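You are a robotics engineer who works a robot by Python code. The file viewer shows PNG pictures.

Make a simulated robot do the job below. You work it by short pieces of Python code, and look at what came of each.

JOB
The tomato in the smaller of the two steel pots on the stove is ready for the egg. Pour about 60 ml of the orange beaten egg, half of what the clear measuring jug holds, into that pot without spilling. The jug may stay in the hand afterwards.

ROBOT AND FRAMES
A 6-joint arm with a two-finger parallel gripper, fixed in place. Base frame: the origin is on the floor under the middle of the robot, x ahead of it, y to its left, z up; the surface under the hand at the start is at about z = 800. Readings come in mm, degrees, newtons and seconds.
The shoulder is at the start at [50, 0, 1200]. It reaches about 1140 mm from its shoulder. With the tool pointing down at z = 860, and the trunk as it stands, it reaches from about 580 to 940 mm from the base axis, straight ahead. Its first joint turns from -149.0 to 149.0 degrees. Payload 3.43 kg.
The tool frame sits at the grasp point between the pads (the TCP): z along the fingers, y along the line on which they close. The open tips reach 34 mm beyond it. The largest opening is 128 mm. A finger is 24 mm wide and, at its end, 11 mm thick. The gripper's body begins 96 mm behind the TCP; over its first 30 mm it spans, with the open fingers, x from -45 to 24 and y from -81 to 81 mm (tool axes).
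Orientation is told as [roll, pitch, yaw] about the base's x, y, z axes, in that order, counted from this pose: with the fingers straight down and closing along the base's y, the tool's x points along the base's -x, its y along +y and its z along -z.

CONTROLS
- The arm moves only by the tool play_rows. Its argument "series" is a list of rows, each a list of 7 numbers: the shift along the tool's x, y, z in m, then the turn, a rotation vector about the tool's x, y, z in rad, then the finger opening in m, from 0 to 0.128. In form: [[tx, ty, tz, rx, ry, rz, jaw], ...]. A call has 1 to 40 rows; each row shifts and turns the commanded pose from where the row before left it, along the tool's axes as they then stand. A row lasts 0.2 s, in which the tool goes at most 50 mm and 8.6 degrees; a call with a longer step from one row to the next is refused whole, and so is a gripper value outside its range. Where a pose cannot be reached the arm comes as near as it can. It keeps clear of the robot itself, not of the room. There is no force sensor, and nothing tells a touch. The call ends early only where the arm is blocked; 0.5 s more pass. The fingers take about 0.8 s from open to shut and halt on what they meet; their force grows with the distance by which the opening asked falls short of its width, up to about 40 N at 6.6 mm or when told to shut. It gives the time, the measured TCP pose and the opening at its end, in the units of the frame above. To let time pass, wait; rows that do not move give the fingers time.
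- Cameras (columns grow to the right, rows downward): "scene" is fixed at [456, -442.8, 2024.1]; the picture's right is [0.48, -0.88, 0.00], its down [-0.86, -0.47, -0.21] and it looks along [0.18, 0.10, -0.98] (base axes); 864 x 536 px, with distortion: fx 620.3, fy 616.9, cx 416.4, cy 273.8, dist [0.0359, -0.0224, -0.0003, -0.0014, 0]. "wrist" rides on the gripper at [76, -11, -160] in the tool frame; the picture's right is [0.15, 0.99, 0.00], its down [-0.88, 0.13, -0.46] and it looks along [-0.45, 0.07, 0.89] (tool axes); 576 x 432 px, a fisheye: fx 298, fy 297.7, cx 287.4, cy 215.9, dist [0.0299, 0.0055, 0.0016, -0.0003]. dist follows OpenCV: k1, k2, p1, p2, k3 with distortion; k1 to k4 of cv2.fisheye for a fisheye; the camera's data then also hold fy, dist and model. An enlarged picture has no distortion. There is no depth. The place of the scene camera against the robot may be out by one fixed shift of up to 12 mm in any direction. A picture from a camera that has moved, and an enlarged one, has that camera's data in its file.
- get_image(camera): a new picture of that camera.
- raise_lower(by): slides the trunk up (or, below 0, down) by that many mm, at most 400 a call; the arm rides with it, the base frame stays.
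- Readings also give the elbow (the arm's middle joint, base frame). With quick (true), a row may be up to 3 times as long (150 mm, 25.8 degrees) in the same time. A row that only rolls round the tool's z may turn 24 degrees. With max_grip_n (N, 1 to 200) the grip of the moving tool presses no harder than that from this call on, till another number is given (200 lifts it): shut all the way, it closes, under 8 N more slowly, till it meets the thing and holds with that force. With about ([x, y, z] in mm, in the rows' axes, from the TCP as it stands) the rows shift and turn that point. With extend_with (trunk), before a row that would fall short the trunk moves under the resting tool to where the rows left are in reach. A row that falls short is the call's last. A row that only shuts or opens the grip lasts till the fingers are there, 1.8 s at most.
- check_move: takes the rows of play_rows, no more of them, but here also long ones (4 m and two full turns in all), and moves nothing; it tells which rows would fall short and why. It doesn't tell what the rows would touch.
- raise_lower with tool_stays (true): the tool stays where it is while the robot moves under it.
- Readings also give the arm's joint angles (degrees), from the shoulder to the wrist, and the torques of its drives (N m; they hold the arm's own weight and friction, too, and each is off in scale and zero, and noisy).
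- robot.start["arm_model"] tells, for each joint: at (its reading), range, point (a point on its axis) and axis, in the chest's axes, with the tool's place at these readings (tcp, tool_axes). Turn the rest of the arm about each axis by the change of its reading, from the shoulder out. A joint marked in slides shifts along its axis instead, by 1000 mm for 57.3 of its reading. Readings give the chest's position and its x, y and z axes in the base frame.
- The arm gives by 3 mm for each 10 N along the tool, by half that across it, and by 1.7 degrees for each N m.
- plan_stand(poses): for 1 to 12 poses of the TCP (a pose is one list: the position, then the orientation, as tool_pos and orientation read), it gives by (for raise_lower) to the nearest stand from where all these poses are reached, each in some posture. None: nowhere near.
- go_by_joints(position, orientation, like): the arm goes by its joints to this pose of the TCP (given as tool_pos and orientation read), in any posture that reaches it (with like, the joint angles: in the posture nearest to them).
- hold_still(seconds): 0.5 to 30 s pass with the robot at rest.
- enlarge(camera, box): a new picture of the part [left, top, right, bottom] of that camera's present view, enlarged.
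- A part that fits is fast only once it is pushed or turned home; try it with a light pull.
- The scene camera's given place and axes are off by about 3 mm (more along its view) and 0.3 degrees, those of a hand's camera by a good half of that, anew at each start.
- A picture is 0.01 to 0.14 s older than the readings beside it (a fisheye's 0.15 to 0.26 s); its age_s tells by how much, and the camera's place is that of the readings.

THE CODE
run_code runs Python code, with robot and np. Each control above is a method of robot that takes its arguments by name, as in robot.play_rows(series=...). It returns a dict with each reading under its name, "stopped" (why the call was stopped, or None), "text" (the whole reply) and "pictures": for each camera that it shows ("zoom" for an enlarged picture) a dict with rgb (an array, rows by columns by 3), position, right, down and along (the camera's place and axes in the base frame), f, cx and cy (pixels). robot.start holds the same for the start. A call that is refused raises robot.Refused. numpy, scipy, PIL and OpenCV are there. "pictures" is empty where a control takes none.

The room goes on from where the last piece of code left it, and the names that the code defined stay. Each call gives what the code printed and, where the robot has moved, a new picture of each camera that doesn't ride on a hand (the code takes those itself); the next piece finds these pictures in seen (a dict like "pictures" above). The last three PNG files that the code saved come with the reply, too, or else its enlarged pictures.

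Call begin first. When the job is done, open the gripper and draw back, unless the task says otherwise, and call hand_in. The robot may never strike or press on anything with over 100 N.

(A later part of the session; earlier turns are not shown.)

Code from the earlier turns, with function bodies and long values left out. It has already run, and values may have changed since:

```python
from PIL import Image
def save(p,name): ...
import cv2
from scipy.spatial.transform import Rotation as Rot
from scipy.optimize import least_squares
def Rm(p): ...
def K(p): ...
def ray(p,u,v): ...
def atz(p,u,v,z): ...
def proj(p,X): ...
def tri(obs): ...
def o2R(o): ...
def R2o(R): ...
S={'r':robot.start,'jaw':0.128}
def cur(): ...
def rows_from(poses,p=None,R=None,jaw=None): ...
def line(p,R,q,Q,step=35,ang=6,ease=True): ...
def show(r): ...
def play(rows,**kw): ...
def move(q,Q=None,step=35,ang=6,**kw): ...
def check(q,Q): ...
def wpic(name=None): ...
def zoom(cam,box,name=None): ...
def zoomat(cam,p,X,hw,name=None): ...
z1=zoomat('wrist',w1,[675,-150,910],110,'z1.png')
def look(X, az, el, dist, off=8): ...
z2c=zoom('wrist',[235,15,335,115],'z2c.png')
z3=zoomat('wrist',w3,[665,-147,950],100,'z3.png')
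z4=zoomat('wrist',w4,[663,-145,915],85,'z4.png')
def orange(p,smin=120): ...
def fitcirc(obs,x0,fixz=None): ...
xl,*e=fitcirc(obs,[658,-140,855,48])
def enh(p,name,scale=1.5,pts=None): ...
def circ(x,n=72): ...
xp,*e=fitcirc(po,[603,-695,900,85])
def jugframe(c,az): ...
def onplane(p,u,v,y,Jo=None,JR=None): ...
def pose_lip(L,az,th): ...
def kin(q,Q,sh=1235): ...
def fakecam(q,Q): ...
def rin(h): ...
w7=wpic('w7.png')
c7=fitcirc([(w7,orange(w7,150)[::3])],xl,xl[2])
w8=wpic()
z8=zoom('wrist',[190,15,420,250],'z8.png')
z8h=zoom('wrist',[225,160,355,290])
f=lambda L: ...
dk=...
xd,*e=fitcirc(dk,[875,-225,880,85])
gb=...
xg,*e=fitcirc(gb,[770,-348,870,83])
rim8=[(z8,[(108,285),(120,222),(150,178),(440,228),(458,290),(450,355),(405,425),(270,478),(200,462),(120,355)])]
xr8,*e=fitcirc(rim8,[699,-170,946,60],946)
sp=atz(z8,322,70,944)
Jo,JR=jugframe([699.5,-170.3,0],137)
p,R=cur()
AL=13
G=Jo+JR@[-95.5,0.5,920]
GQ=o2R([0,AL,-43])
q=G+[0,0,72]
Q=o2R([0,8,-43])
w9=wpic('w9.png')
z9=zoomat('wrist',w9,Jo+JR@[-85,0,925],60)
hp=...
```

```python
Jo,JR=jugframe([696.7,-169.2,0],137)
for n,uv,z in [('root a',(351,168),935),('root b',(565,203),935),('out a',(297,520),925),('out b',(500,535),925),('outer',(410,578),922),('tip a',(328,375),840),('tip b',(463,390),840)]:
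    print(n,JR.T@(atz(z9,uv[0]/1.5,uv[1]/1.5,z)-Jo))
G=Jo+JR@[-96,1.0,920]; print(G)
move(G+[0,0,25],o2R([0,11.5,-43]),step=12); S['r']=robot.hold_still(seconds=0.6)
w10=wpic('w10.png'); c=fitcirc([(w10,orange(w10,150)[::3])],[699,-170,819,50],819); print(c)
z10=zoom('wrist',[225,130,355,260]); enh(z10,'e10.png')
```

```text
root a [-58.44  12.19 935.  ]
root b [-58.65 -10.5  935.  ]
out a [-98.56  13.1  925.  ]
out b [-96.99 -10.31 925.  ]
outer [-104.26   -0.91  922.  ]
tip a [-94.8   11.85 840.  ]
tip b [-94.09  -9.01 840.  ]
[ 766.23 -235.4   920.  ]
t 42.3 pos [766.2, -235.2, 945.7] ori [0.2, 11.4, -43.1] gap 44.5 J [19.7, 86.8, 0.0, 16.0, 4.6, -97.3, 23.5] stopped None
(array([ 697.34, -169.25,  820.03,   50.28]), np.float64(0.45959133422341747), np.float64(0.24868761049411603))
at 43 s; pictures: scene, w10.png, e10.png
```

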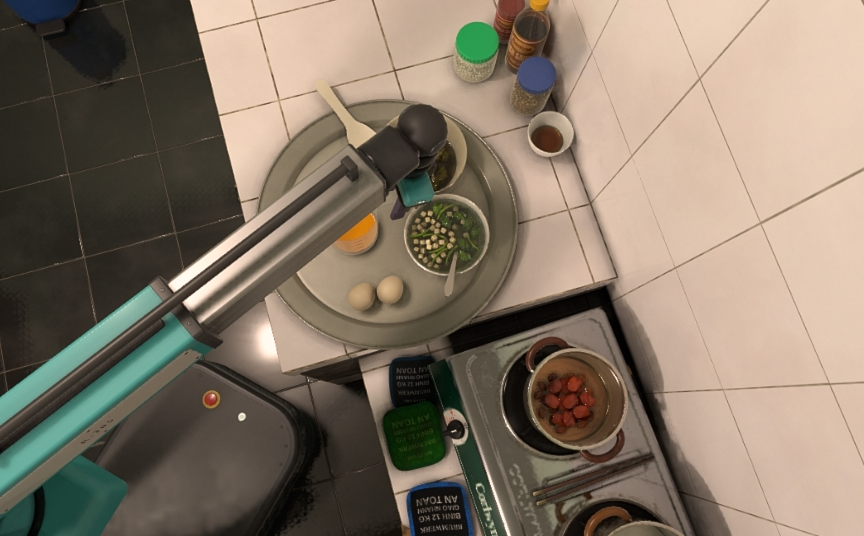

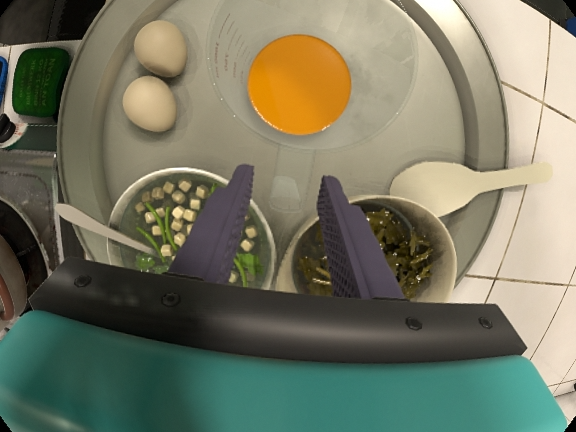

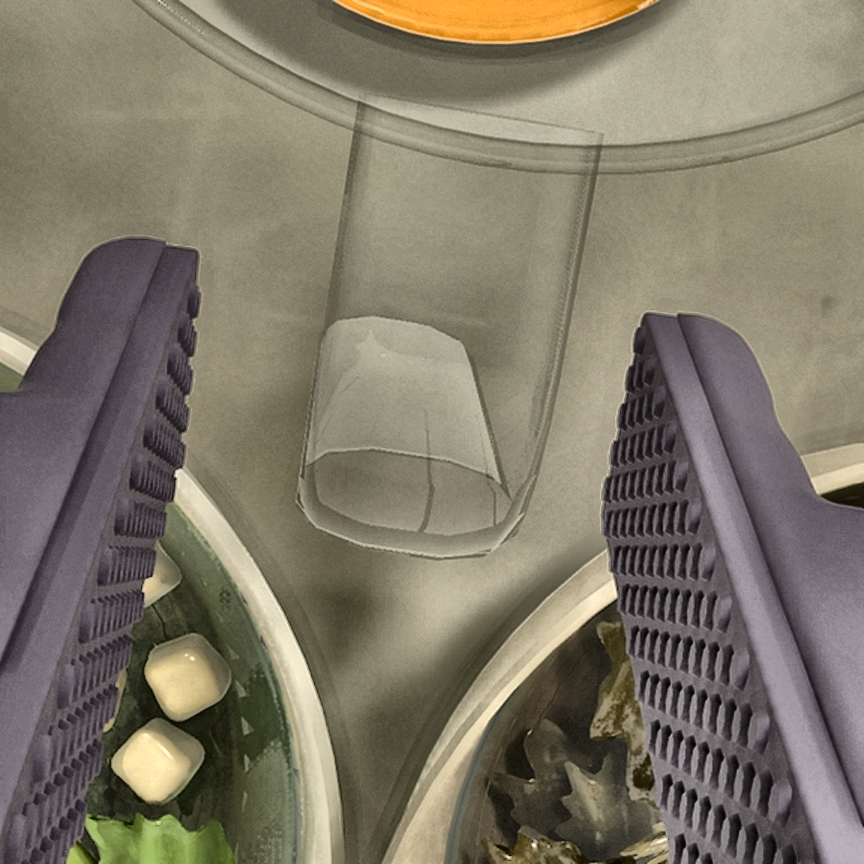

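```python
Jo,JR=jugframe([697.0,-169.2,0],137)
G=Jo+JR@[-97.5,1.0,920]
S['jaw']=0.038
move(G,GQ,step=8); S['r']=robot.hold_still(seconds=0.6); show(S['r'])
w11=wpic(); zA=zoom('wrist',[200,0,400,200]); print(fitcirc([(zA,orange(zA,150)[::3])],[699,-170,819,50],819))
save(zA,'zA.png')
play([[0,0,0,0,0,0,0.028]]*2)
S['jaw']=0.0
play([[0,0,0,0,0,0,0.0]]*3); S['r']=robot.hold_still(seconds=0.8); print(S['r']['text'])
w12=wpic('w12.png'); zB=zoom('wrist',[200,0,400,200],'zB.png'); print(fitcirc([(zB,orange(zB,150)[::3])],[699,-170,819,50],819))
gripP,gripR=cur()
```

```text
t 44.4 pos [766.2, -235.7, 921.1] ori [-0.4, 13.1, -43.1] gap 38.5 J [19.8, 85.0, 0.0, 16.6, 4.8, -97.2, 23.4] stopped None
t 45.0 pos [766.2, -235.7, 921.2] ori [-0.4, 13.0, -43.1] gap 38.5 J [19.7, 85.0, 0.0, 16.6, 4.8, -97.2, 23.4] stopped None
(array([ 698.2 , -168.66,  819.03,   51.19]), np.float64(0.13237735626135513), np.float64(0.0894808336684747))
t 46.0 pos [766.1, -235.7, 921.0] ori [-0.4, 13.0, -43.1] gap 28.5 J [19.8, 84.9, 0.0, 16.6, 4.8, -97.2, 23.4] stopped None
t 47.2 pos [766.1, -235.7, 921.0] ori [-0.4, 13.0, -43.1] gap 21.7 J [19.8, 84.9, 0.0, 16.6, 4.9, -97.2, 23.4] stopped None
clock: 48.0
tool_pos: [766.1, -235.7, 921.0]
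orientation: [-0.4, 13.0, -43.1]
finger_gap: 21.7
joint angles: [19.8, 84.9, 0.0, 16.6, 4.9, -97.2, 23.4]
joint torques: [1.46, 29.6, 0.22, -4.06, 0.19, -0.27, -0.29]
elbow: [716.7, -238.0, 1169.0]
trunk travel left (down, up): [-709.0, 1.0]
chest position: [0.3, 0.2, 1231.3]
chest axes: [[1.0, 0.0, 0.0001], [0.0, 1.0, 0.0], [-0.0001, 0.0, 1.0]]
(array([ 698.16, -168.74,  819.  ,   51.18]), np.float64(0.14198785460586816), np.float64(0.09178923081095647))
at 48 s; pictures: scene, zA.png, w12.png, zB.png
```

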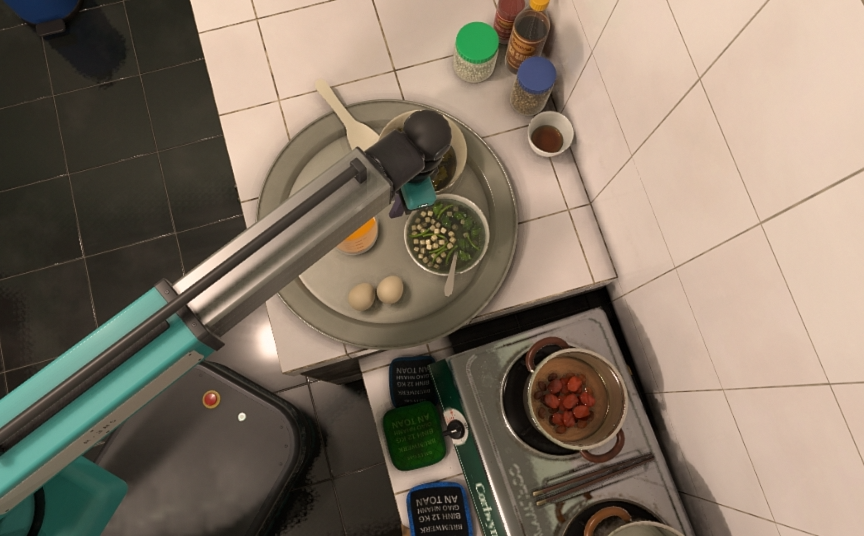

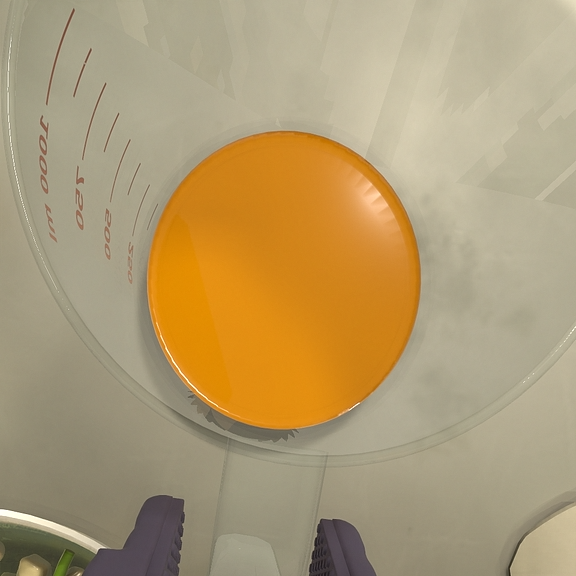

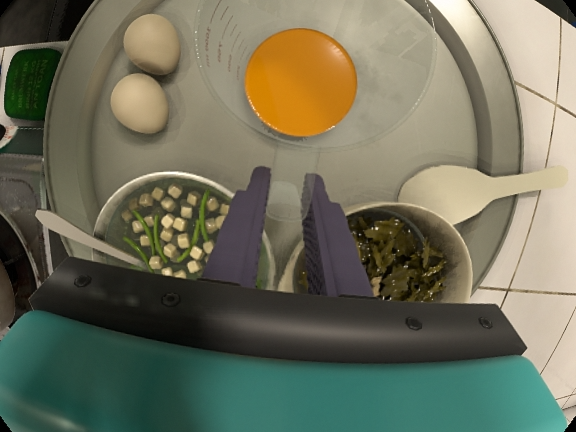

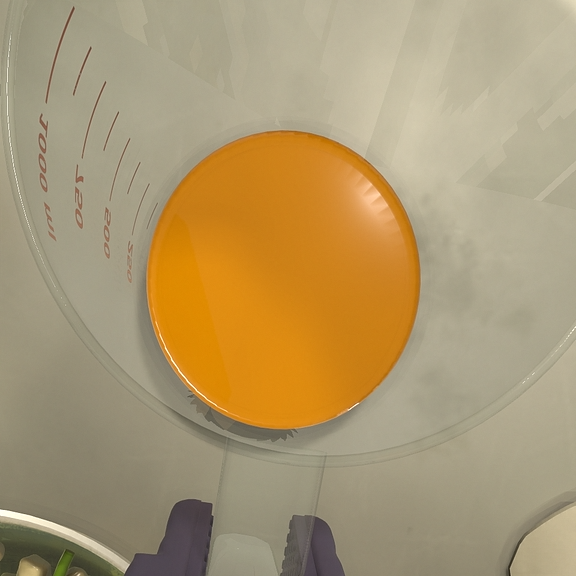

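```python
p,R=cur()
check(p+[0,0,40],R)
move(p+[0,0,40],R,step=8); S['r']=robot.hold_still(seconds=1.5); show(S['r'])
w13=wpic('w13.png'); zC=zoom('wrist',[200,0,400,200],'zC.png')
ov=np.dstack([cv2.cvtColor(zB['rgb'],cv2.COLOR_RGB2GRAY),cv2.cvtColor(zC['rgb'],cv2.COLOR_RGB2GRAY),cv2.cvtColor(zC['rgb'],cv2.COLOR_RGB2GRAY)]); Image.fromarray(ov).save('ov.png')
print(fitcirc([(zC,orange(zC,150)[::3])],[699,-170,859,50],859))
```

```text
every row is in reach
t 50.0 pos [767.9, -237.3, 959.4] ori [-0.1, 13.3, -43.0] gap 21.7 J [19.9, 87.8, 0.0, 16.5, 5.1, -100.0, 23.4] stopped None
t 51.5 pos [767.8, -237.3, 959.2] ori [-0.1, 13.3, -43.0] gap 21.7 J [19.9, 87.7, 0.0, 16.5, 5.1, -100.0, 23.4] stopped None
(array([ 698.12, -170.23,  858.87,   50.98]), np.float64(0.14837463847974214), np.float64(0.09506688449496892))
at 52 s; pictures: scene, w13.png, zC.png, ov.png
```

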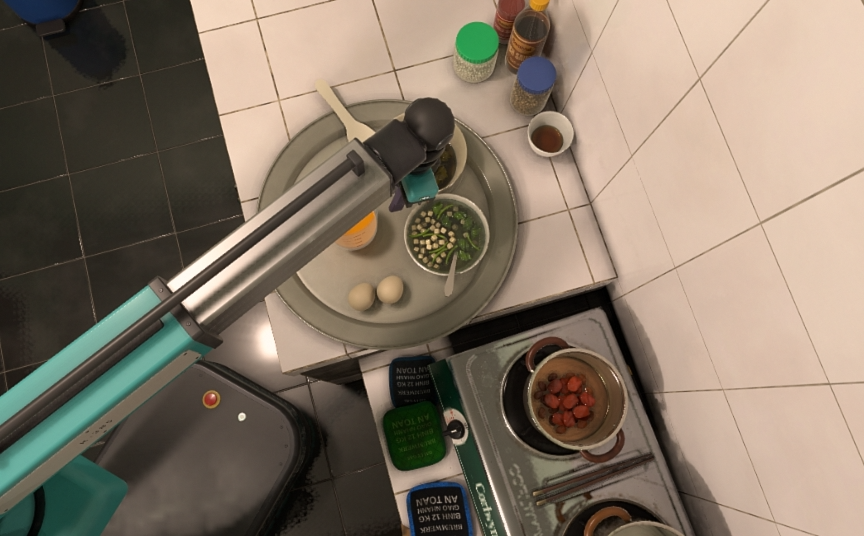

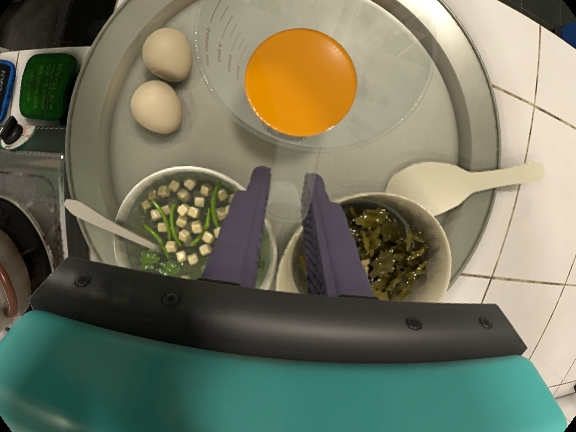

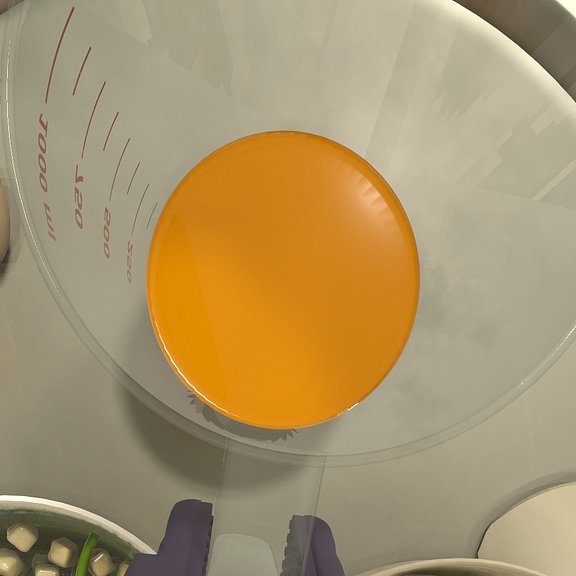

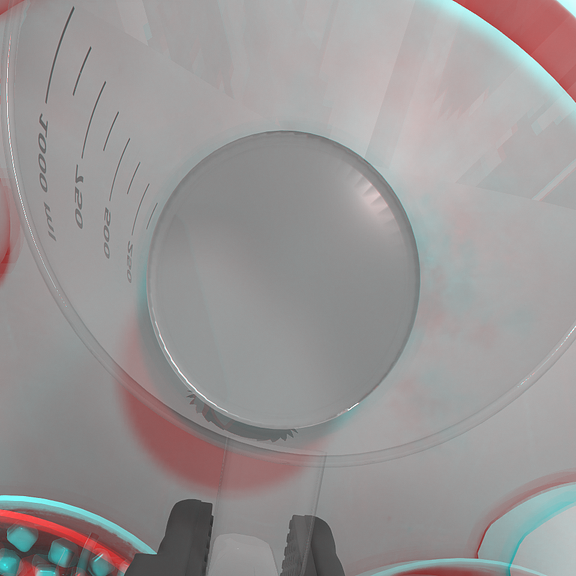

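```python
def cone_hit(p,u,v,c,rf):
    o=np.array(p['position']);d=ray(p,u,v); ts=np.arange(100,500,0.02); P=o+ts[:,None]*d
    g=np.hypot(P[:,0]-c[0],P[:,1]-c[1])-rf(P[:,2]); i=np.argmax(g<0); return P[i]
marks={125:(391,179),250:(388,220),375:(386,261),500:(384,300),625:(382,341),750:(380,382),875:(377,423),1000:(375,465)}
for tp in (0.06,0.07,0.08):
    zs_=np.array([cone_hit(z2c,*uv,(658.1,-144.4),lambda z:59.7+tp*(z-921.3))[2] for uv in marks.values()])
    V=np.array(list(marks))
    def Vf(z,z0,r0,k): h=z-z0; return np.pi*(r0*r0*h+r0*k*h*h+k*k*h**3/3)/1e3
    s=least_squares(lambda x:Vf(zs_,*x)-V,[803,49,0.07]); print(tp,zs_,s.x,s.x[2]*100,np.abs(s.fun).max(),'V(819)',Vf(819,*s.x))
print(zB['position'],gripP,gripR.T@(zB['position']-gripP))
# jug in tool frame
Jo,JR=jugframe([698.0,-168.9,0],137)
RTJ=gripR.T@JR; oT=gripR.T@(Jo+[0,0,800]-gripP)
lipT=gripR.T@(Jo+JR@[74,0,944]-gripP); print(oT,lipT)
def jugpts(q,Q):
    t=np.linspace(0,2*np.pi,36); P=np.vstack([np.c_[(52+.073*h)*np.cos(t),(52+.073*h)*np.sin(t),np.full(36,h)] for h in(0,36,72,108,146)]+[[[75,0,144],[-104,0,30],[-104,0,135]]])
    return q+(oT+P@RTJ.T)@Q.T
def pose_tcp(q,az,th):
    RJ=Rot.from_euler('z',az,degrees=True).as_matrix()@Rot.from_euler('y',th,degrees=True).as_matrix()
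    return np.array(q,float),RJ@RTJ.T
PC=np.array([606.7,-692.3,893])
def info(q,Q):
    P=jugpts(q,Q); wall=((np.array([709.2,-851.4])-P[:,:2])@[0.748,-0.663]).min()
    return 'tcp',q.round(),'low',P[:,2].min().round(),'wall',wall.round(),'lip',(q+Q@lipT).round(),kin(q,Q,1231)[:2]
for az in (50,55,60):
  s=np.array([np.cos(np.radians(az)),np.sin(np.radians(az)),0])
  for th,z in ((45,1000),(55,970),(62,950),(68,935),(74,930),(80,930)):
    print(az,th,*info(*pose_lip(np.r_[PC[:2],z]-10*s,az,th)))
```

```text
0.06 [819.15 835.91 851.71 866.13 880.67 894.62 908.19 921.36] [802.33  47.72   0.07] 6.676759646645493 3.128495472980376 V(819) 122.00274665881487
0.07 [817.2  834.37 850.52 865.23 880.03 894.23 908.   921.36] [799.93  47.06   0.07] 6.776177889349078 3.12977075956411 V(819) 136.31032967633212
0.08 [815.15 832.76 849.27 864.29 879.39 893.83 907.82 921.36] [797.38  46.36   0.07] 6.901092960814484 3.072393065261622 V(819) 150.68815964699908
[ 733.7 -218.1 1092.6] [ 766.1 -235.7  921. ] [  73.37  -10.4  -159.11]
[ 65.7    3.22 139.33] [170.2    2.22  15.67]
50 45 tcp [ 511. -803. 1103.] low 914.0 wall 118.0 lip [ 600. -700. 1000.] (894, 88)
50 55 tcp [ 524. -787. 1096.] low 905.0 wall 118.0 lip [ 600. -700.  970.] (882, 87)
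50 62 tcp [ 534. -775. 1089.] low 902.0 wall 118.0 lip [ 600. -700.  950.] (876, 86)
50 68 tcp [ 544. -763. 1083.] low 901.0 wall 119.0 lip [ 600. -700.  935.] (873, 87)
50 74 tcp [ 554. -751. 1086.] low 911.0 wall 119.0 lip [ 600. -700.  930.] (872, 87)
50 80 tcp [ 565. -738. 1093.] low 927.0 wall 119.0 lip [ 600. -700.  930.] (872, 89)
55 45 tcp [ 521. -811. 1103.] low 914.0 wall 112.0 lip [ 601. -700. 1000.] (896, 86)
55 55 tcp [ 532. -794. 1096.] low 905.0 wall 111.0 lip [ 601. -700.  970.] (879, 84)
55 62 tcp [ 542. -781. 1089.] low 902.0 wall 111.0 lip [ 601. -700.  950.] (870, 83)
55 68 tcp [ 550. -769. 1083.] low 901.0 wall 111.0 lip [ 601. -700.  935.] (864, 82)
55 74 tcp [ 560. -755. 1086.] low 911.0 wall 111.0 lip [ 601. -700.  930.] (860, 83)
55 80 tcp [ 569. -742. 1093.] low 927.0 wall 112.0 lip [ 601. -700.  930.] (857, 84)
60 45 tcp [ 532. -818. 1103.] low 914.0 wall 98.0 lip [ 602. -701. 1000.] (897, 83)
60 55 tcp [ 542. -800. 1096.] low 905.0 wall 97.0 lip [ 602. -701.  970.] (876, 80)
60 62 tcp [ 550. -786. 1089.] low 902.0 wall 97.0 lip [ 602. -701.  950.] (863, 79)
60 68 tcp [ 557. -773. 1083.] low 901.0 wall 97.0 lip [ 602. -701.  935.] (855, 78)
60 74 tcp [ 565. -759. 1086.] low 911.0 wall 97.0 lip [ 602. -701.  930.] (848, 79)
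60 80 tcp [ 574. -745. 1093.] low 927.0 wall 98.0 lip [ 602. -701.  930.] (843, 79)
at 52 s; pictures: none, as the robot has not moved
```

```python
AZ=55; sv=np.array([np.cos(np.radians(AZ)),np.sin(np.radians(AZ)),0])
W=[pose_tcp([745,-218,1085],137,13),pose_tcp([680,-420,1120],95,18),pose_tcp([575,-690,1125],AZ,35)]
p,R=cur(); allp=[]
for q,Q in W:
    seg=line(p,R,q,Q,45,8,False); allp+=seg; p,R=q,Q
for q,Q in allp: print(*info(q,Q))
print(robot.check_move(series=rows_from(allp))['text'])
move(*W[0],step=18,ang=3); S['r']=robot.hold_still(seconds=1)
zD=zoom('wrist',[200,0,400,200],'zD.png'); refs=[(zD,dict(S['r']))]
```

```text
tcp [ 760. -231. 1001.] low 870.0 wall 358.0 lip [ 637. -113. 1012.] (782, 99)
tcp [ 753. -224. 1043.] low 901.0 wall 361.0 lip [ 629. -106. 1041.] (757, 98)
tcp [ 745. -218. 1085.] low 934.0 wall 364.0 lip [ 622. -100. 1069.] (736, 98)
tcp [ 734. -252. 1091.] low 938.0 wall 349.0 lip [ 627. -120. 1073.] (735, 98)
tcp [ 723. -285. 1097.] low 942.0 wall 334.0 lip [ 633. -142. 1076.] (736, 98)
tcp [ 712. -319. 1102.] low 947.0 wall 320.0 lip [ 640. -166. 1079.] (739, 98)
tcp [ 702. -353. 1108.] low 951.0 wall 306.0 lip [ 649. -192. 1083.] (743, 98)
tcp [ 691. -386. 1114.] low 955.0 wall 293.0 lip [ 658. -221. 1086.] (749, 98)
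tcp [ 680. -420. 1120.] low 959.0 wall 280.0 lip [ 668. -252. 1090.] (757, 97)
tcp [ 665. -459. 1121.] low 956.0 wall 266.0 lip [ 669. -292. 1083.] (765, 97)
tcp [ 650. -497. 1121.] low 953.0 wall 253.0 lip [ 670. -333. 1077.] (774, 96)
tcp [ 635. -536. 1122.] low 950.0 wall 232.0 lip [ 670. -377. 1071.] (786, 96)
tcp [ 620. -574. 1123.] low 947.0 wall 212.0 lip [ 670. -422. 1064.] (800, 95)
tcp [ 605. -613. 1124.] low 945.0 wall 192.0 lip [ 669. -469. 1058.] (816, 94)
tcp [ 590. -651. 1124.] low 943.0 wall 173.0 lip [ 667. -517. 1052.] (834, 94)
tcp [ 575. -690. 1125.] low 941.0 wall 153.0 lip [ 664. -567. 1047.] (854, 94)
every row is in reach
t 54.1 pos [744.7, -216.9, 1085.3] ori [-0.4, 0.0, -42.9] gap 21.7 J [17.2, 97.9, 0.0, 12.3, -0.4, -98.1, 25.8] stopped None
at 55 s; pictures: scene, zD.png
```

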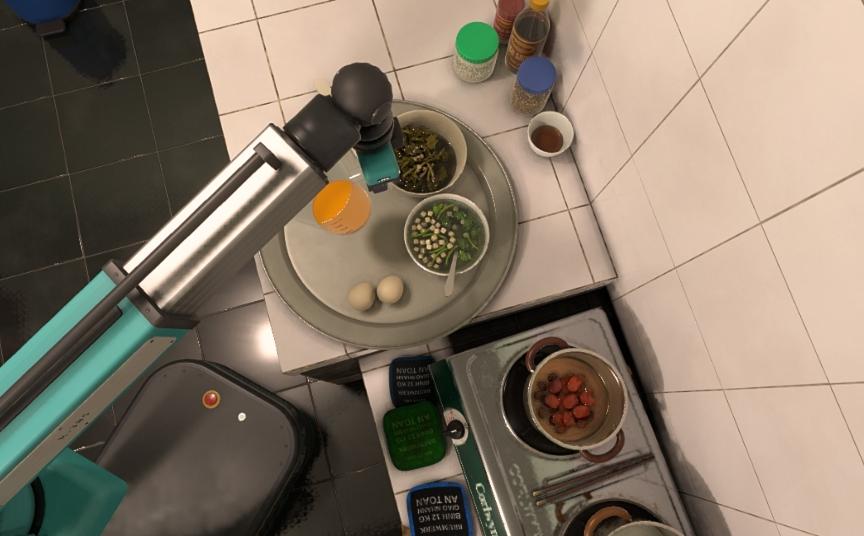

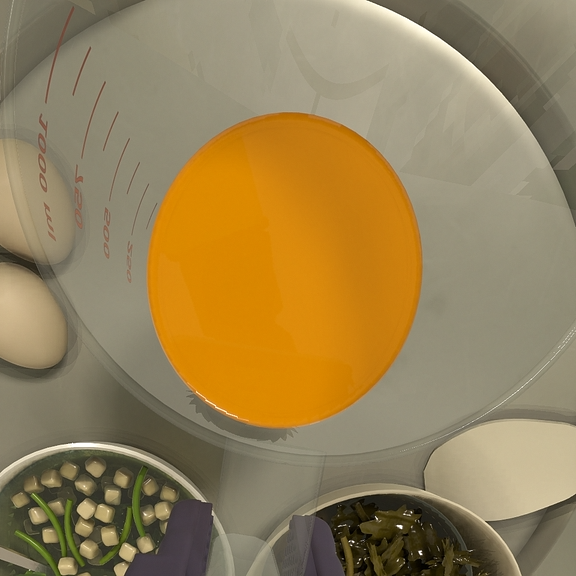

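```python
def tilt():
    p,R=cur(); RJ=R@RTJ; return np.degrees(np.arcsin(-RJ[2,0])), np.degrees(np.arcsin(RJ[2,1]))
BOX=[200,0,400,200]
move(*W[1],step=25,ang=5); S['r']=robot.hold_still(seconds=1.0); refs.append((zoom('wrist',BOX),dict(S['r'])))
move(*W[2],step=25,ang=5); S['r']=robot.hold_still(seconds=1.5); print(tilt())
zE=zoom('wrist',BOX,'zE.png'); refs.append((zE,dict(S['r']))); wE=wpic('wE.png')
zs=zoom('scene',[470,270,690,490],'zs.png')
```

```text
t 58.3 pos [679.6, -421.1, 1120.6] ori [-0.6, -5.3, -85.2] gap 21.7 J [32.3, 100.2, 0.0, 13.6, -4.6, -97.5, 52.2] stopped None
t 63.4 pos [574.1, -689.2, 1124.8] ori [-0.5, -21.7, -125.0] gap 21.7 J [46.8, 98.2, 0.0, 19.1, -21.4, -93.7, 76.1] stopped None
(np.float64(34.6997201437554), np.float64(0.1498411308773462))
at 65 s; pictures: scene, zE.png, wE.png, zs.png
```

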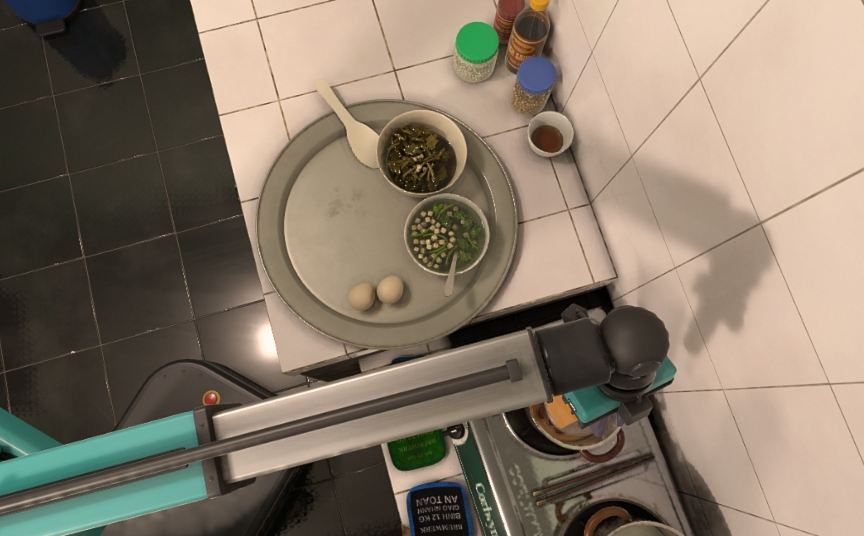

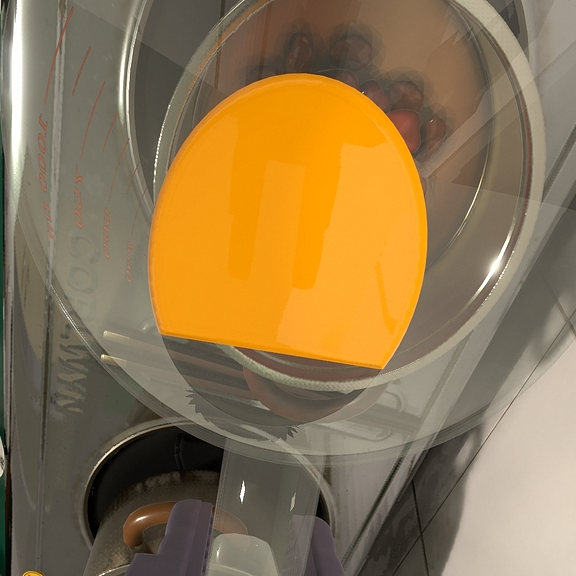

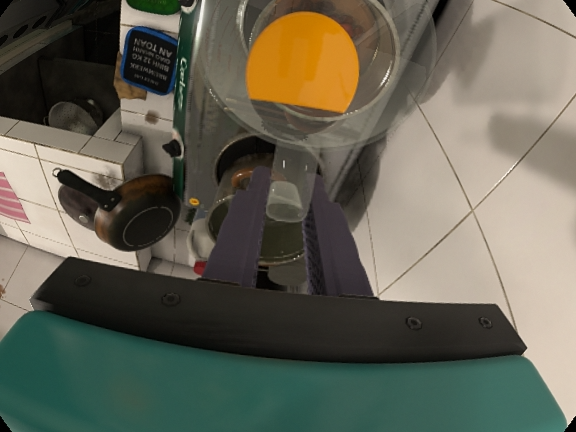

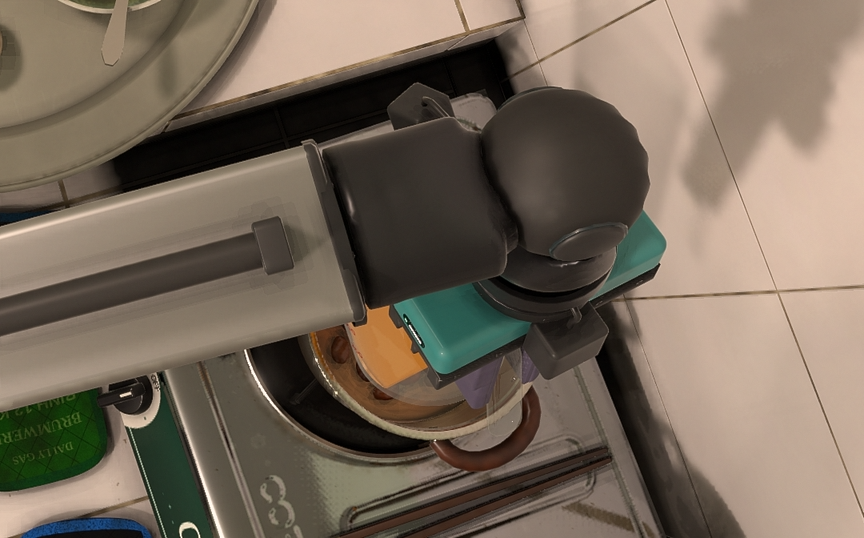

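```python
Rcj=Rm(zB)@JR; cJ=JR.T@(zB['position']-Jo)
def outline(p):
    h=cv2.cvtColor(p['rgb'],cv2.COLOR_RGB2HSV)
    m=((h[...,0]>10)&(h[...,0]<24)&(h[...,1]>140)&(h[...,2]>160)).astype(np.uint8)
    m=cv2.morphologyEx(m,cv2.MORPH_OPEN,np.ones((3,3))); m=cv2.morphologyEx(m,cv2.MORPH_CLOSE,np.ones((7,7)))
    c=max(cv2.findContours(m,cv2.RETR_EXTERNAL,cv2.CHAIN_APPROX_NONE)[0],key=cv2.contourArea)[:,0].astype(float)
    return c[(c[:,1]>6)&(c[:,0]>4)&(c[:,0]<570)&(c[:,1]<570)][::4]
def prep(p):
    c=outline(p); d=np.c_[(c[:,0]-p['cx'])/p['f'],(c[:,1]-p['cy'])/p['f'],np.ones(len(c))]@Rcj
    n=Rcj.T@(Rm(p)@[0,0,1.]); return d,n/np.linalg.norm(n),c
def resid(d,n,off,g):
    cx,cy,z0,r0,k=g
    t=(off-n@(cJ-[cx,cy,z0]))/(d@n); P=cJ-[cx,cy,z0]+d*t[:,None]
    a=np.hypot(P[:,0],P[:,1])-(r0+k*P[:,2]); st=np.hypot(n[0],n[1])
    return np.maximum(a,-P[:,2]/max(st,0.05))
hs=(np.arange(568)+.5)*0.25
def vol(n,off,g):
    r=g[3]+g[4]*hs; st=max(np.hypot(n[0],n[1]),1e-6); x=np.clip((n[2]*hs-off)/st/r,-1,1)
    return (r*r*(np.arccos(x)-x*np.sqrt(1-x*x))).sum()*0.25/1e3
from scipy.optimize import brentq
def offof(n,V,g): return brentq(lambda o:vol(n,o,g)-V,-70,100)
def calib(pics,V=120):
    D=[prep(p) for p in pics]
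    def res(x):
        g=x[:5]; return np.concatenate([resid(d,n,offof(n,V,g),g) for d,n,c in D]+[[(g[4]-0.066)*300]])
    s=least_squares(res,[0,0,803,49.5,0.066],loss='soft_l1',f_scale=0.3,x_scale=[1,1,1,1,.01]); print('geom',s.x,s.x[4]*100,np.std(s.fun)); return s.x
def gauge(p,g=None):
    g=GEO if g is None else g
    d,n,c=prep(p); s=least_squares(lambda o:resid(d,n,o[0],g),[offof(n,90,g)],loss='soft_l1',f_scale=0.3)
    return round(vol(n,s.x[0],g),1),round(float(np.degrees(np.arccos(n[2]))),2),round(float(np.median(abs(s.fun))),2)
GEO=calib([zB,zC]+[r[0] for r in refs])
for p in [zB,zC]+[r[0] for r in refs]: print(gauge(p))
LIP=np.r_[PC[:2],0]-10*sv
def lipz(th): return np.interp(th,[45,55,62,68,74,80],[1005,982,965,950,938,930])
def ppose(th): return pose_lip(LIP+[0,0,lipz(th)],AZ,th)
for th in(50,55,60): print(*info(*ppose(th)))
check(*ppose(52))
move(*ppose(52),step=15,ang=2.5); S['r']=robot.hold_still(seconds=1.5); print(tilt())
zF=zoom('wrist',BOX,'zF.png'); refs.append((zF,dict(S['r']))); print(gauge(zF)); wF=wpic('wF.png')
zs=zoom('scene',[470,270,690,490],'zs.png')
```

```text
geom [ -2.87   0.46 815.36  47.78   0.06] 6.188961515119573 0.23744210507367988
(np.float64(119.0), 0.01, 0.11)
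(np.float64(119.6), 0.33, 0.12)
(np.float64(120.1), 13.18, 0.1)
(np.float64(121.0), 18.35, 0.09)
(np.float64(119.9), 34.86, 0.09)
tcp [ 526. -803. 1108.] low 918.0 wall 111.0 lip [ 601. -700.  993.] (888, 85)
tcp [ 532. -794. 1108.] low 917.0 wall 111.0 lip [ 601. -700.  982.] (880, 84)
tcp [ 539. -785. 1105.] low 917.0 wall 111.0 lip [ 601. -700.  970.] (873, 83)
every row is in reach
t 68.0 pos [529.2, -800.6, 1107.4] ori [-0.2, -38.9, -125.3] gap 21.7 J [49.9, 94.4, 0.0, 20.9, -37.6, -84.5, 75.9] stopped None
(np.float64(51.90022993013058), np.float64(-0.07695474410083224))
(np.float64(120.1), 51.85, 0.09)
at 70 s; pictures: scene, zF.png, wF.png, zs.png
```

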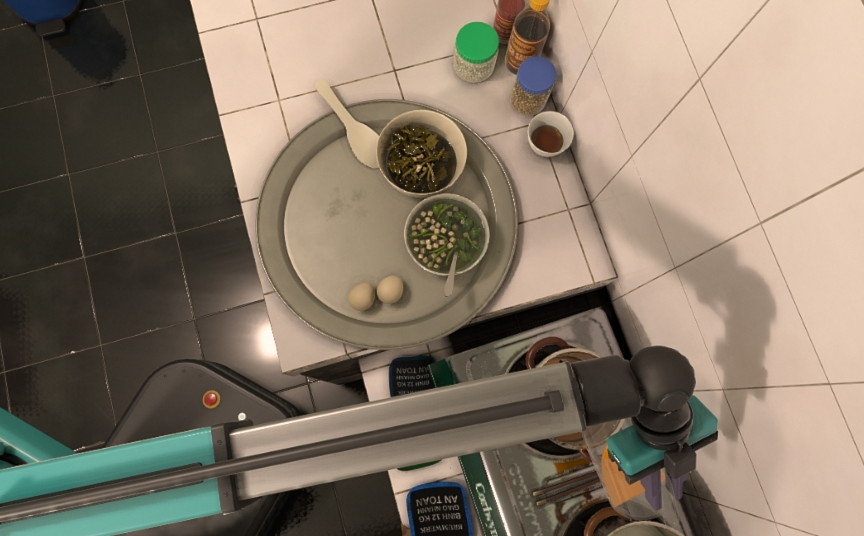

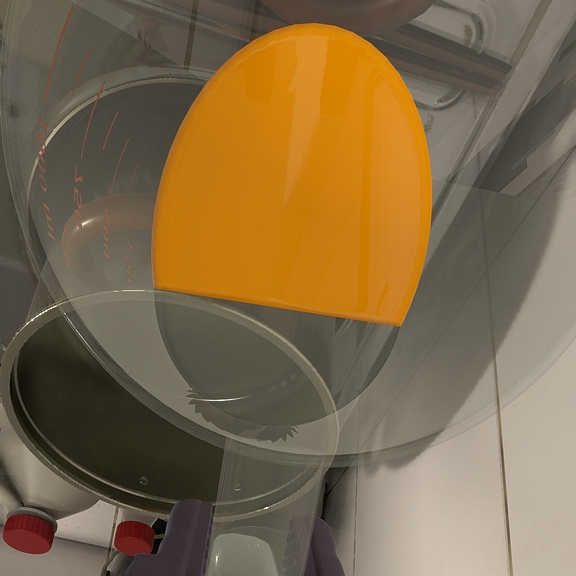

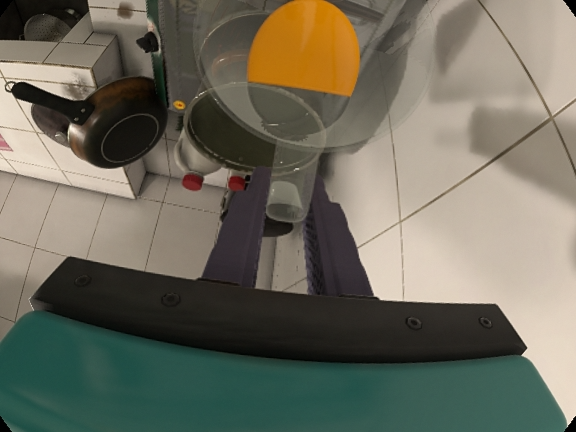

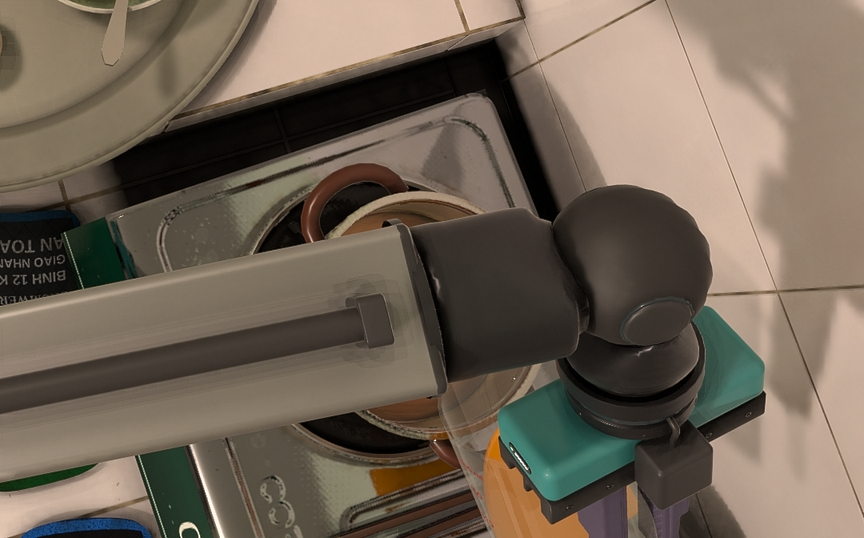

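```python
GEO=calib([zB,zC]+[r[0] for r in refs])
LIP=np.r_[PC[:2],0]+2*sv
move(*ppose(63),step=12,ang=1.5); S['r']=robot.hold_still(seconds=1.5); print(tilt(), info(*cur()))
zG=zoom('wrist',BOX,'zG.png'); print(gauge(zG))
zs=zoom('scene',[470,300,690,520],'zs.png')
p,R=cur(); L=p+R@lipT
sc=dict(zs); sc['position']=zs['position']+[0,5,-10]
enh(sc,'es.png',scale=1,pts=np.vstack([circ(xp),jugpts(p,R),[L]]))
```

```text
geom [ -2.88   0.46 815.38  47.78   0.06] 6.144627612114319 0.2294294814236635
t 72.1 pos [549.1, -768.9, 1103.7] ori [-0.5, -49.9, -125.0] gap 21.7 J [45.3, 92.1, 0.0, 19.8, -49.3, -84.0, 81.8] stopped None
(np.float64(62.89955492994887), np.float64(0.1534336287506433)) ('tcp', array([ 549., -768., 1104.]), 'low', np.float64(917.0), 'wall', np.float64(114.0), 'lip', array([ 606., -690.,  963.]), (866, 84))
(np.float64(119.9), 62.98, 0.2)
at 74 s; pictures: scene, zG.png, zs.png, es.png
```

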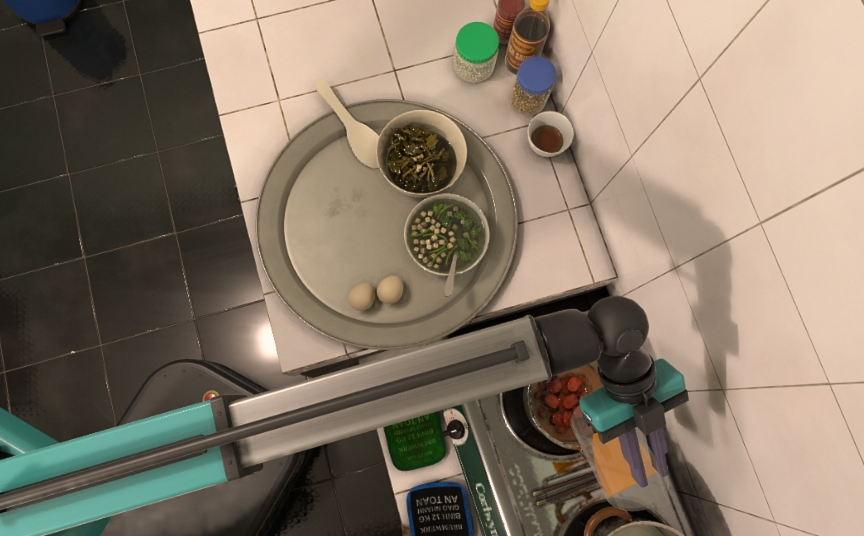

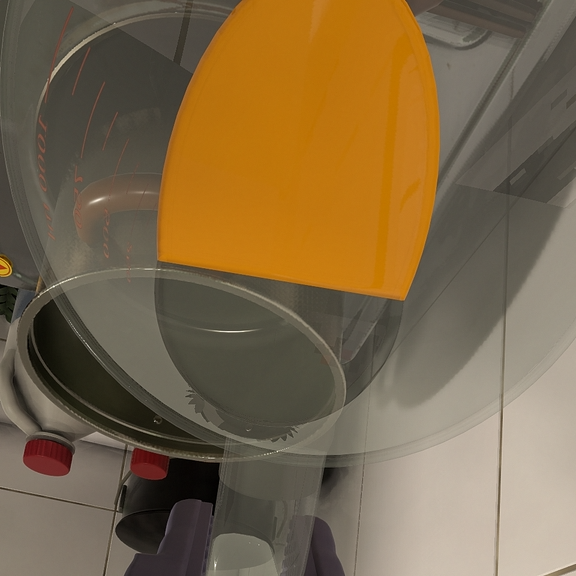

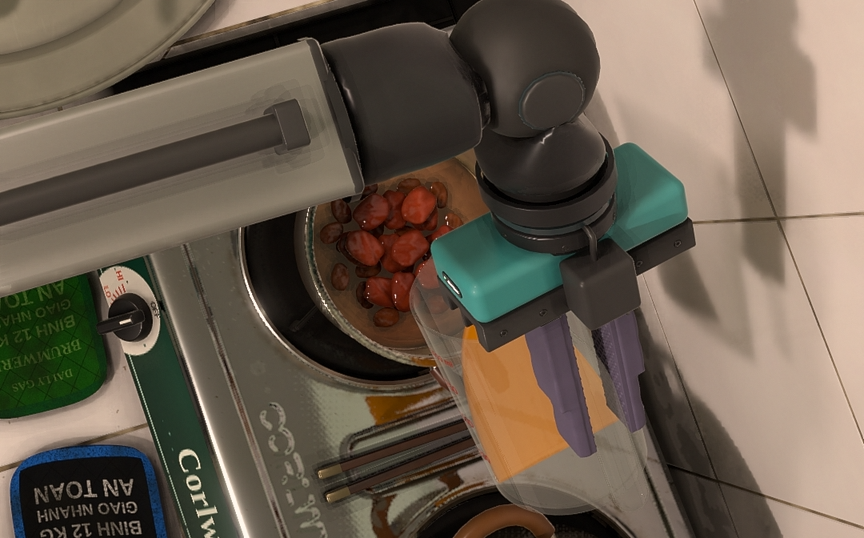

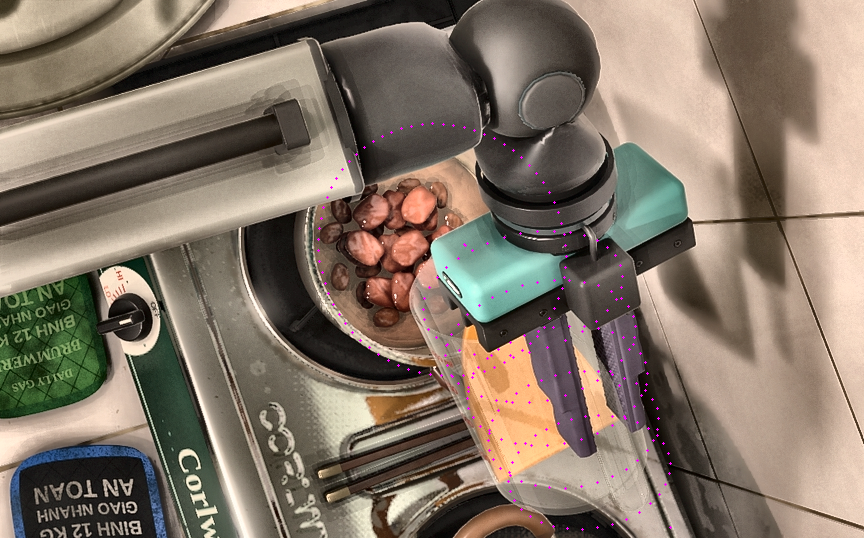

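```python
axv=np.array([-sv[1],sv[0],0]); TH=[63.0]; log=[]
def tip(d,rate=2.0):
    p,R=cur(); L=p+R@lipT; n=max(1,int(np.ceil(abs(d)/rate/0.2))); poses=[]
    for i in range(1,n+1):
        a=d*i/n; Q=Rot.from_rotvec(axv*np.radians(a)).as_matrix()@R
        poses.append((L+[0,0,lipz(TH[0]+a)-lipz(TH[0])]-Q@lipT,Q))
    TH[0]+=d
    r=robot.play_rows(series=rows_from(poses)); S['r']=r
    if r['stopped']: print(r['text'])
    return r
def watch(n=4,dt=0.5,floor=63):
    for i in range(n):
        z=zoom('wrist',BOX); g=gauge(z); log.append((S['r']['clock'],TH[0],g)); print(S['r']['clock'],TH[0],[float(x) for x in g])
        if g[0]<floor: break
        if i<n-1: S['r']=robot.hold_still(seconds=dt)
    return z,g
tip(6,3.0); z,g=watch(5); save(z,'z.png'); zs=zoom('scene',[500,330,660,490],'zs.png'); print(tilt(),info(*cur()))
```

```text
76.0 69.0 [139.7, 69.33, 1.8]
76.5 69.0 [130.1, 69.3, 1.39]
77.1 69.0 [131.1, 69.3, 1.47]
77.7 69.0 [129.0, 69.3, 1.42]
78.2 69.0 [130.4, 69.3, 1.45]
(np.float64(69.10031387011546), np.float64(-0.07390230577637494)) ('tcp', array([ 559., -756., 1098.]), 'low', np.float64(917.0), 'wall', np.float64(113.0), 'lip', array([ 608., -690.,  948.]), (861, 84))
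at 79 s; pictures: scene, z.png, zs.png
```

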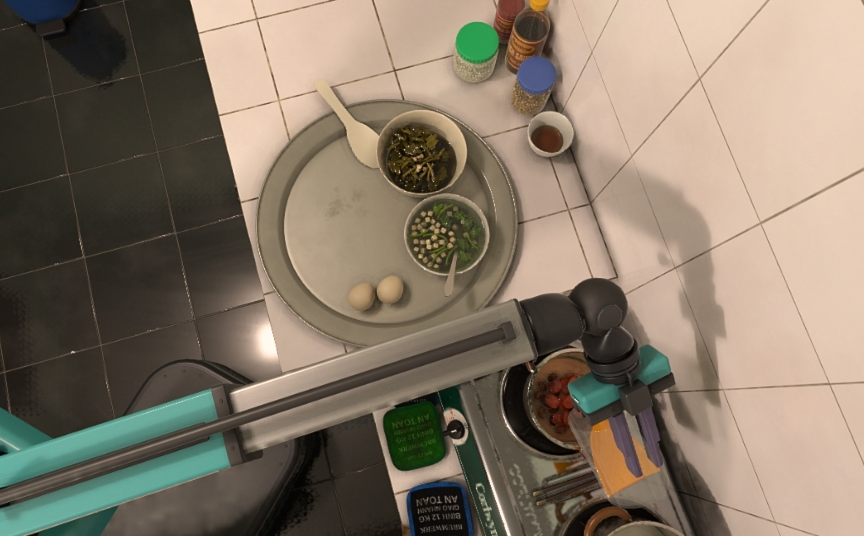

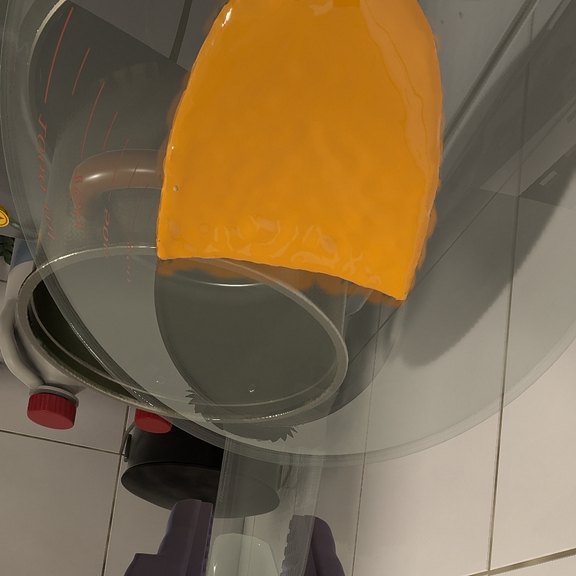

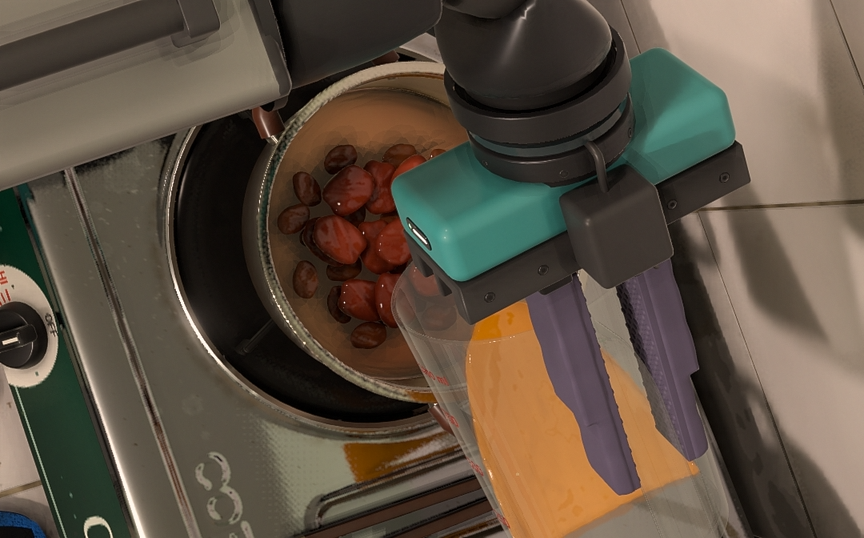

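```python
tip(2,2.0); z,g=watch(7,0.5,75); save(z,'z.png'); zs=zoom('scene',[500,330,660,490],'zs.png'); print(tilt(),info(*cur()))
```

```text
79.9 71.0 [133.8, 71.01, 1.84]
80.4 71.0 [132.6, 70.97, 1.36]
81.0 71.0 [132.3, 70.97, 1.43]
81.6 71.0 [133.1, 70.97, 1.52]
82.1 71.0 [132.5, 70.97, 1.4]
82.7 71.0 [131.9, 70.97, 1.33]
83.3 71.0 [131.2, 70.97, 1.36]
(np.float64(70.90037166446214), np.float64(-0.1180629130350388)) ('tcp', array([ 562., -753., 1098.]), 'low', np.float64(920.0), 'wall', np.float64(112.0), 'lip', array([ 608., -691.,  946.]), (860, 84))
at 84 s; pictures: scene, z.png, zs.png
```

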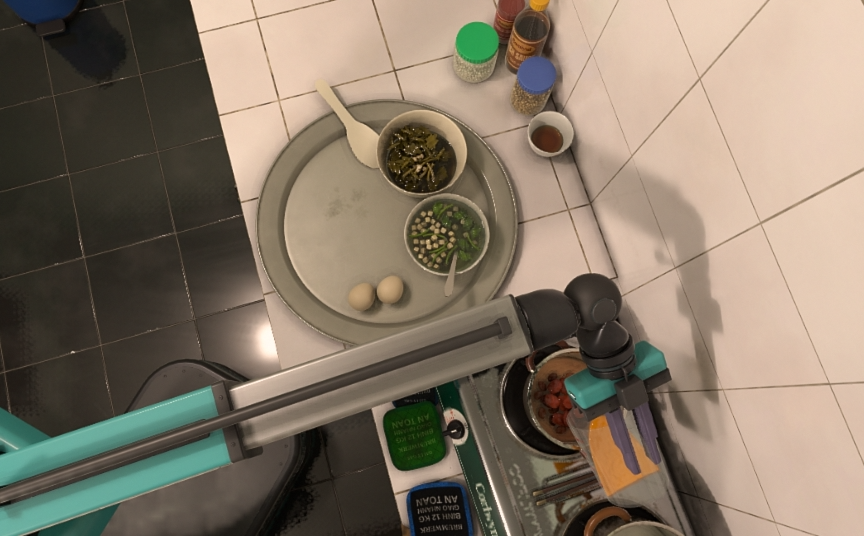

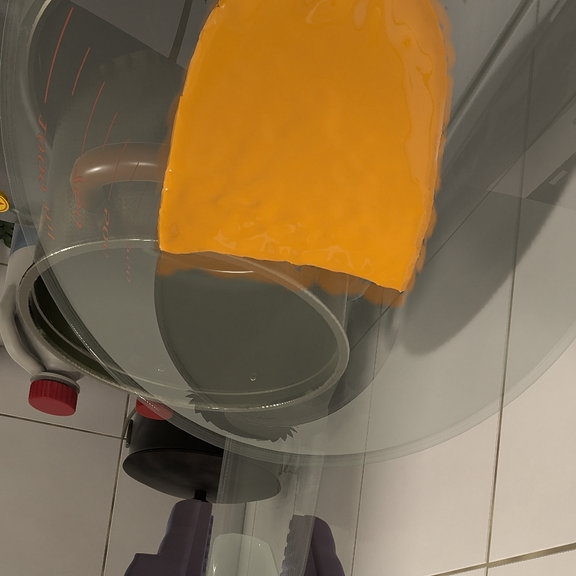

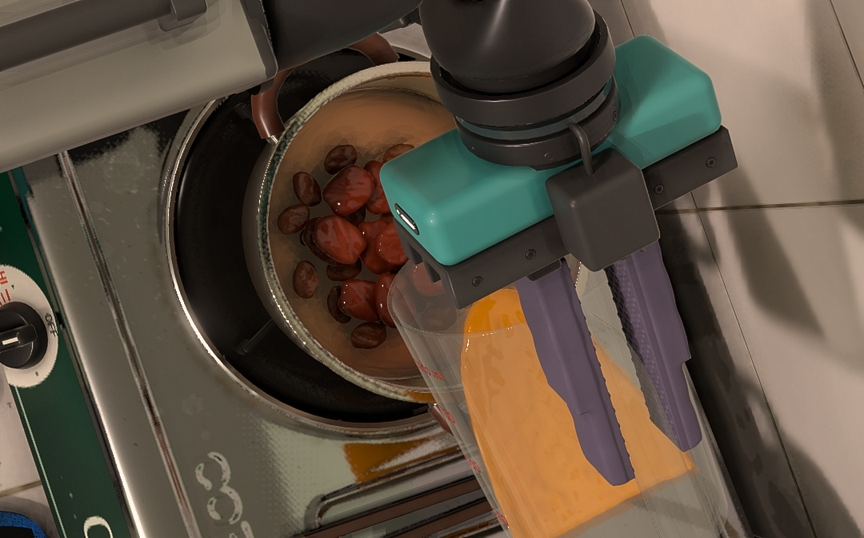

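```python
tip(2,2.0); z,g=watch(7,0.5,80); save(z,'z.png'); zs=zoom('scene',[500,330,660,490],'zs.png'); print(tilt(),info(*cur()))
```

```text
86.4 73.0 [145.0, 73.22, 1.78]
87.0 73.0 [137.0, 73.21, 1.79]
87.5 73.0 [135.2, 73.21, 1.79]
88.1 73.0 [135.0, 73.22, 1.75]
88.7 73.0 [135.2, 73.22, 1.65]
89.2 73.0 [137.1, 73.22, 1.72]
89.7 73.0 [135.5, 73.22, 1.73]
(np.float64(73.09937983757729), np.float64(0.1455301219741304)) ('tcp', array([ 564., -746., 1096.]), 'low', np.float64(920.0), 'wall', np.float64(115.0), 'lip', array([ 606., -689.,  941.]), (857, 84))
at 90 s; pictures: scene, z.png, zs.png
```

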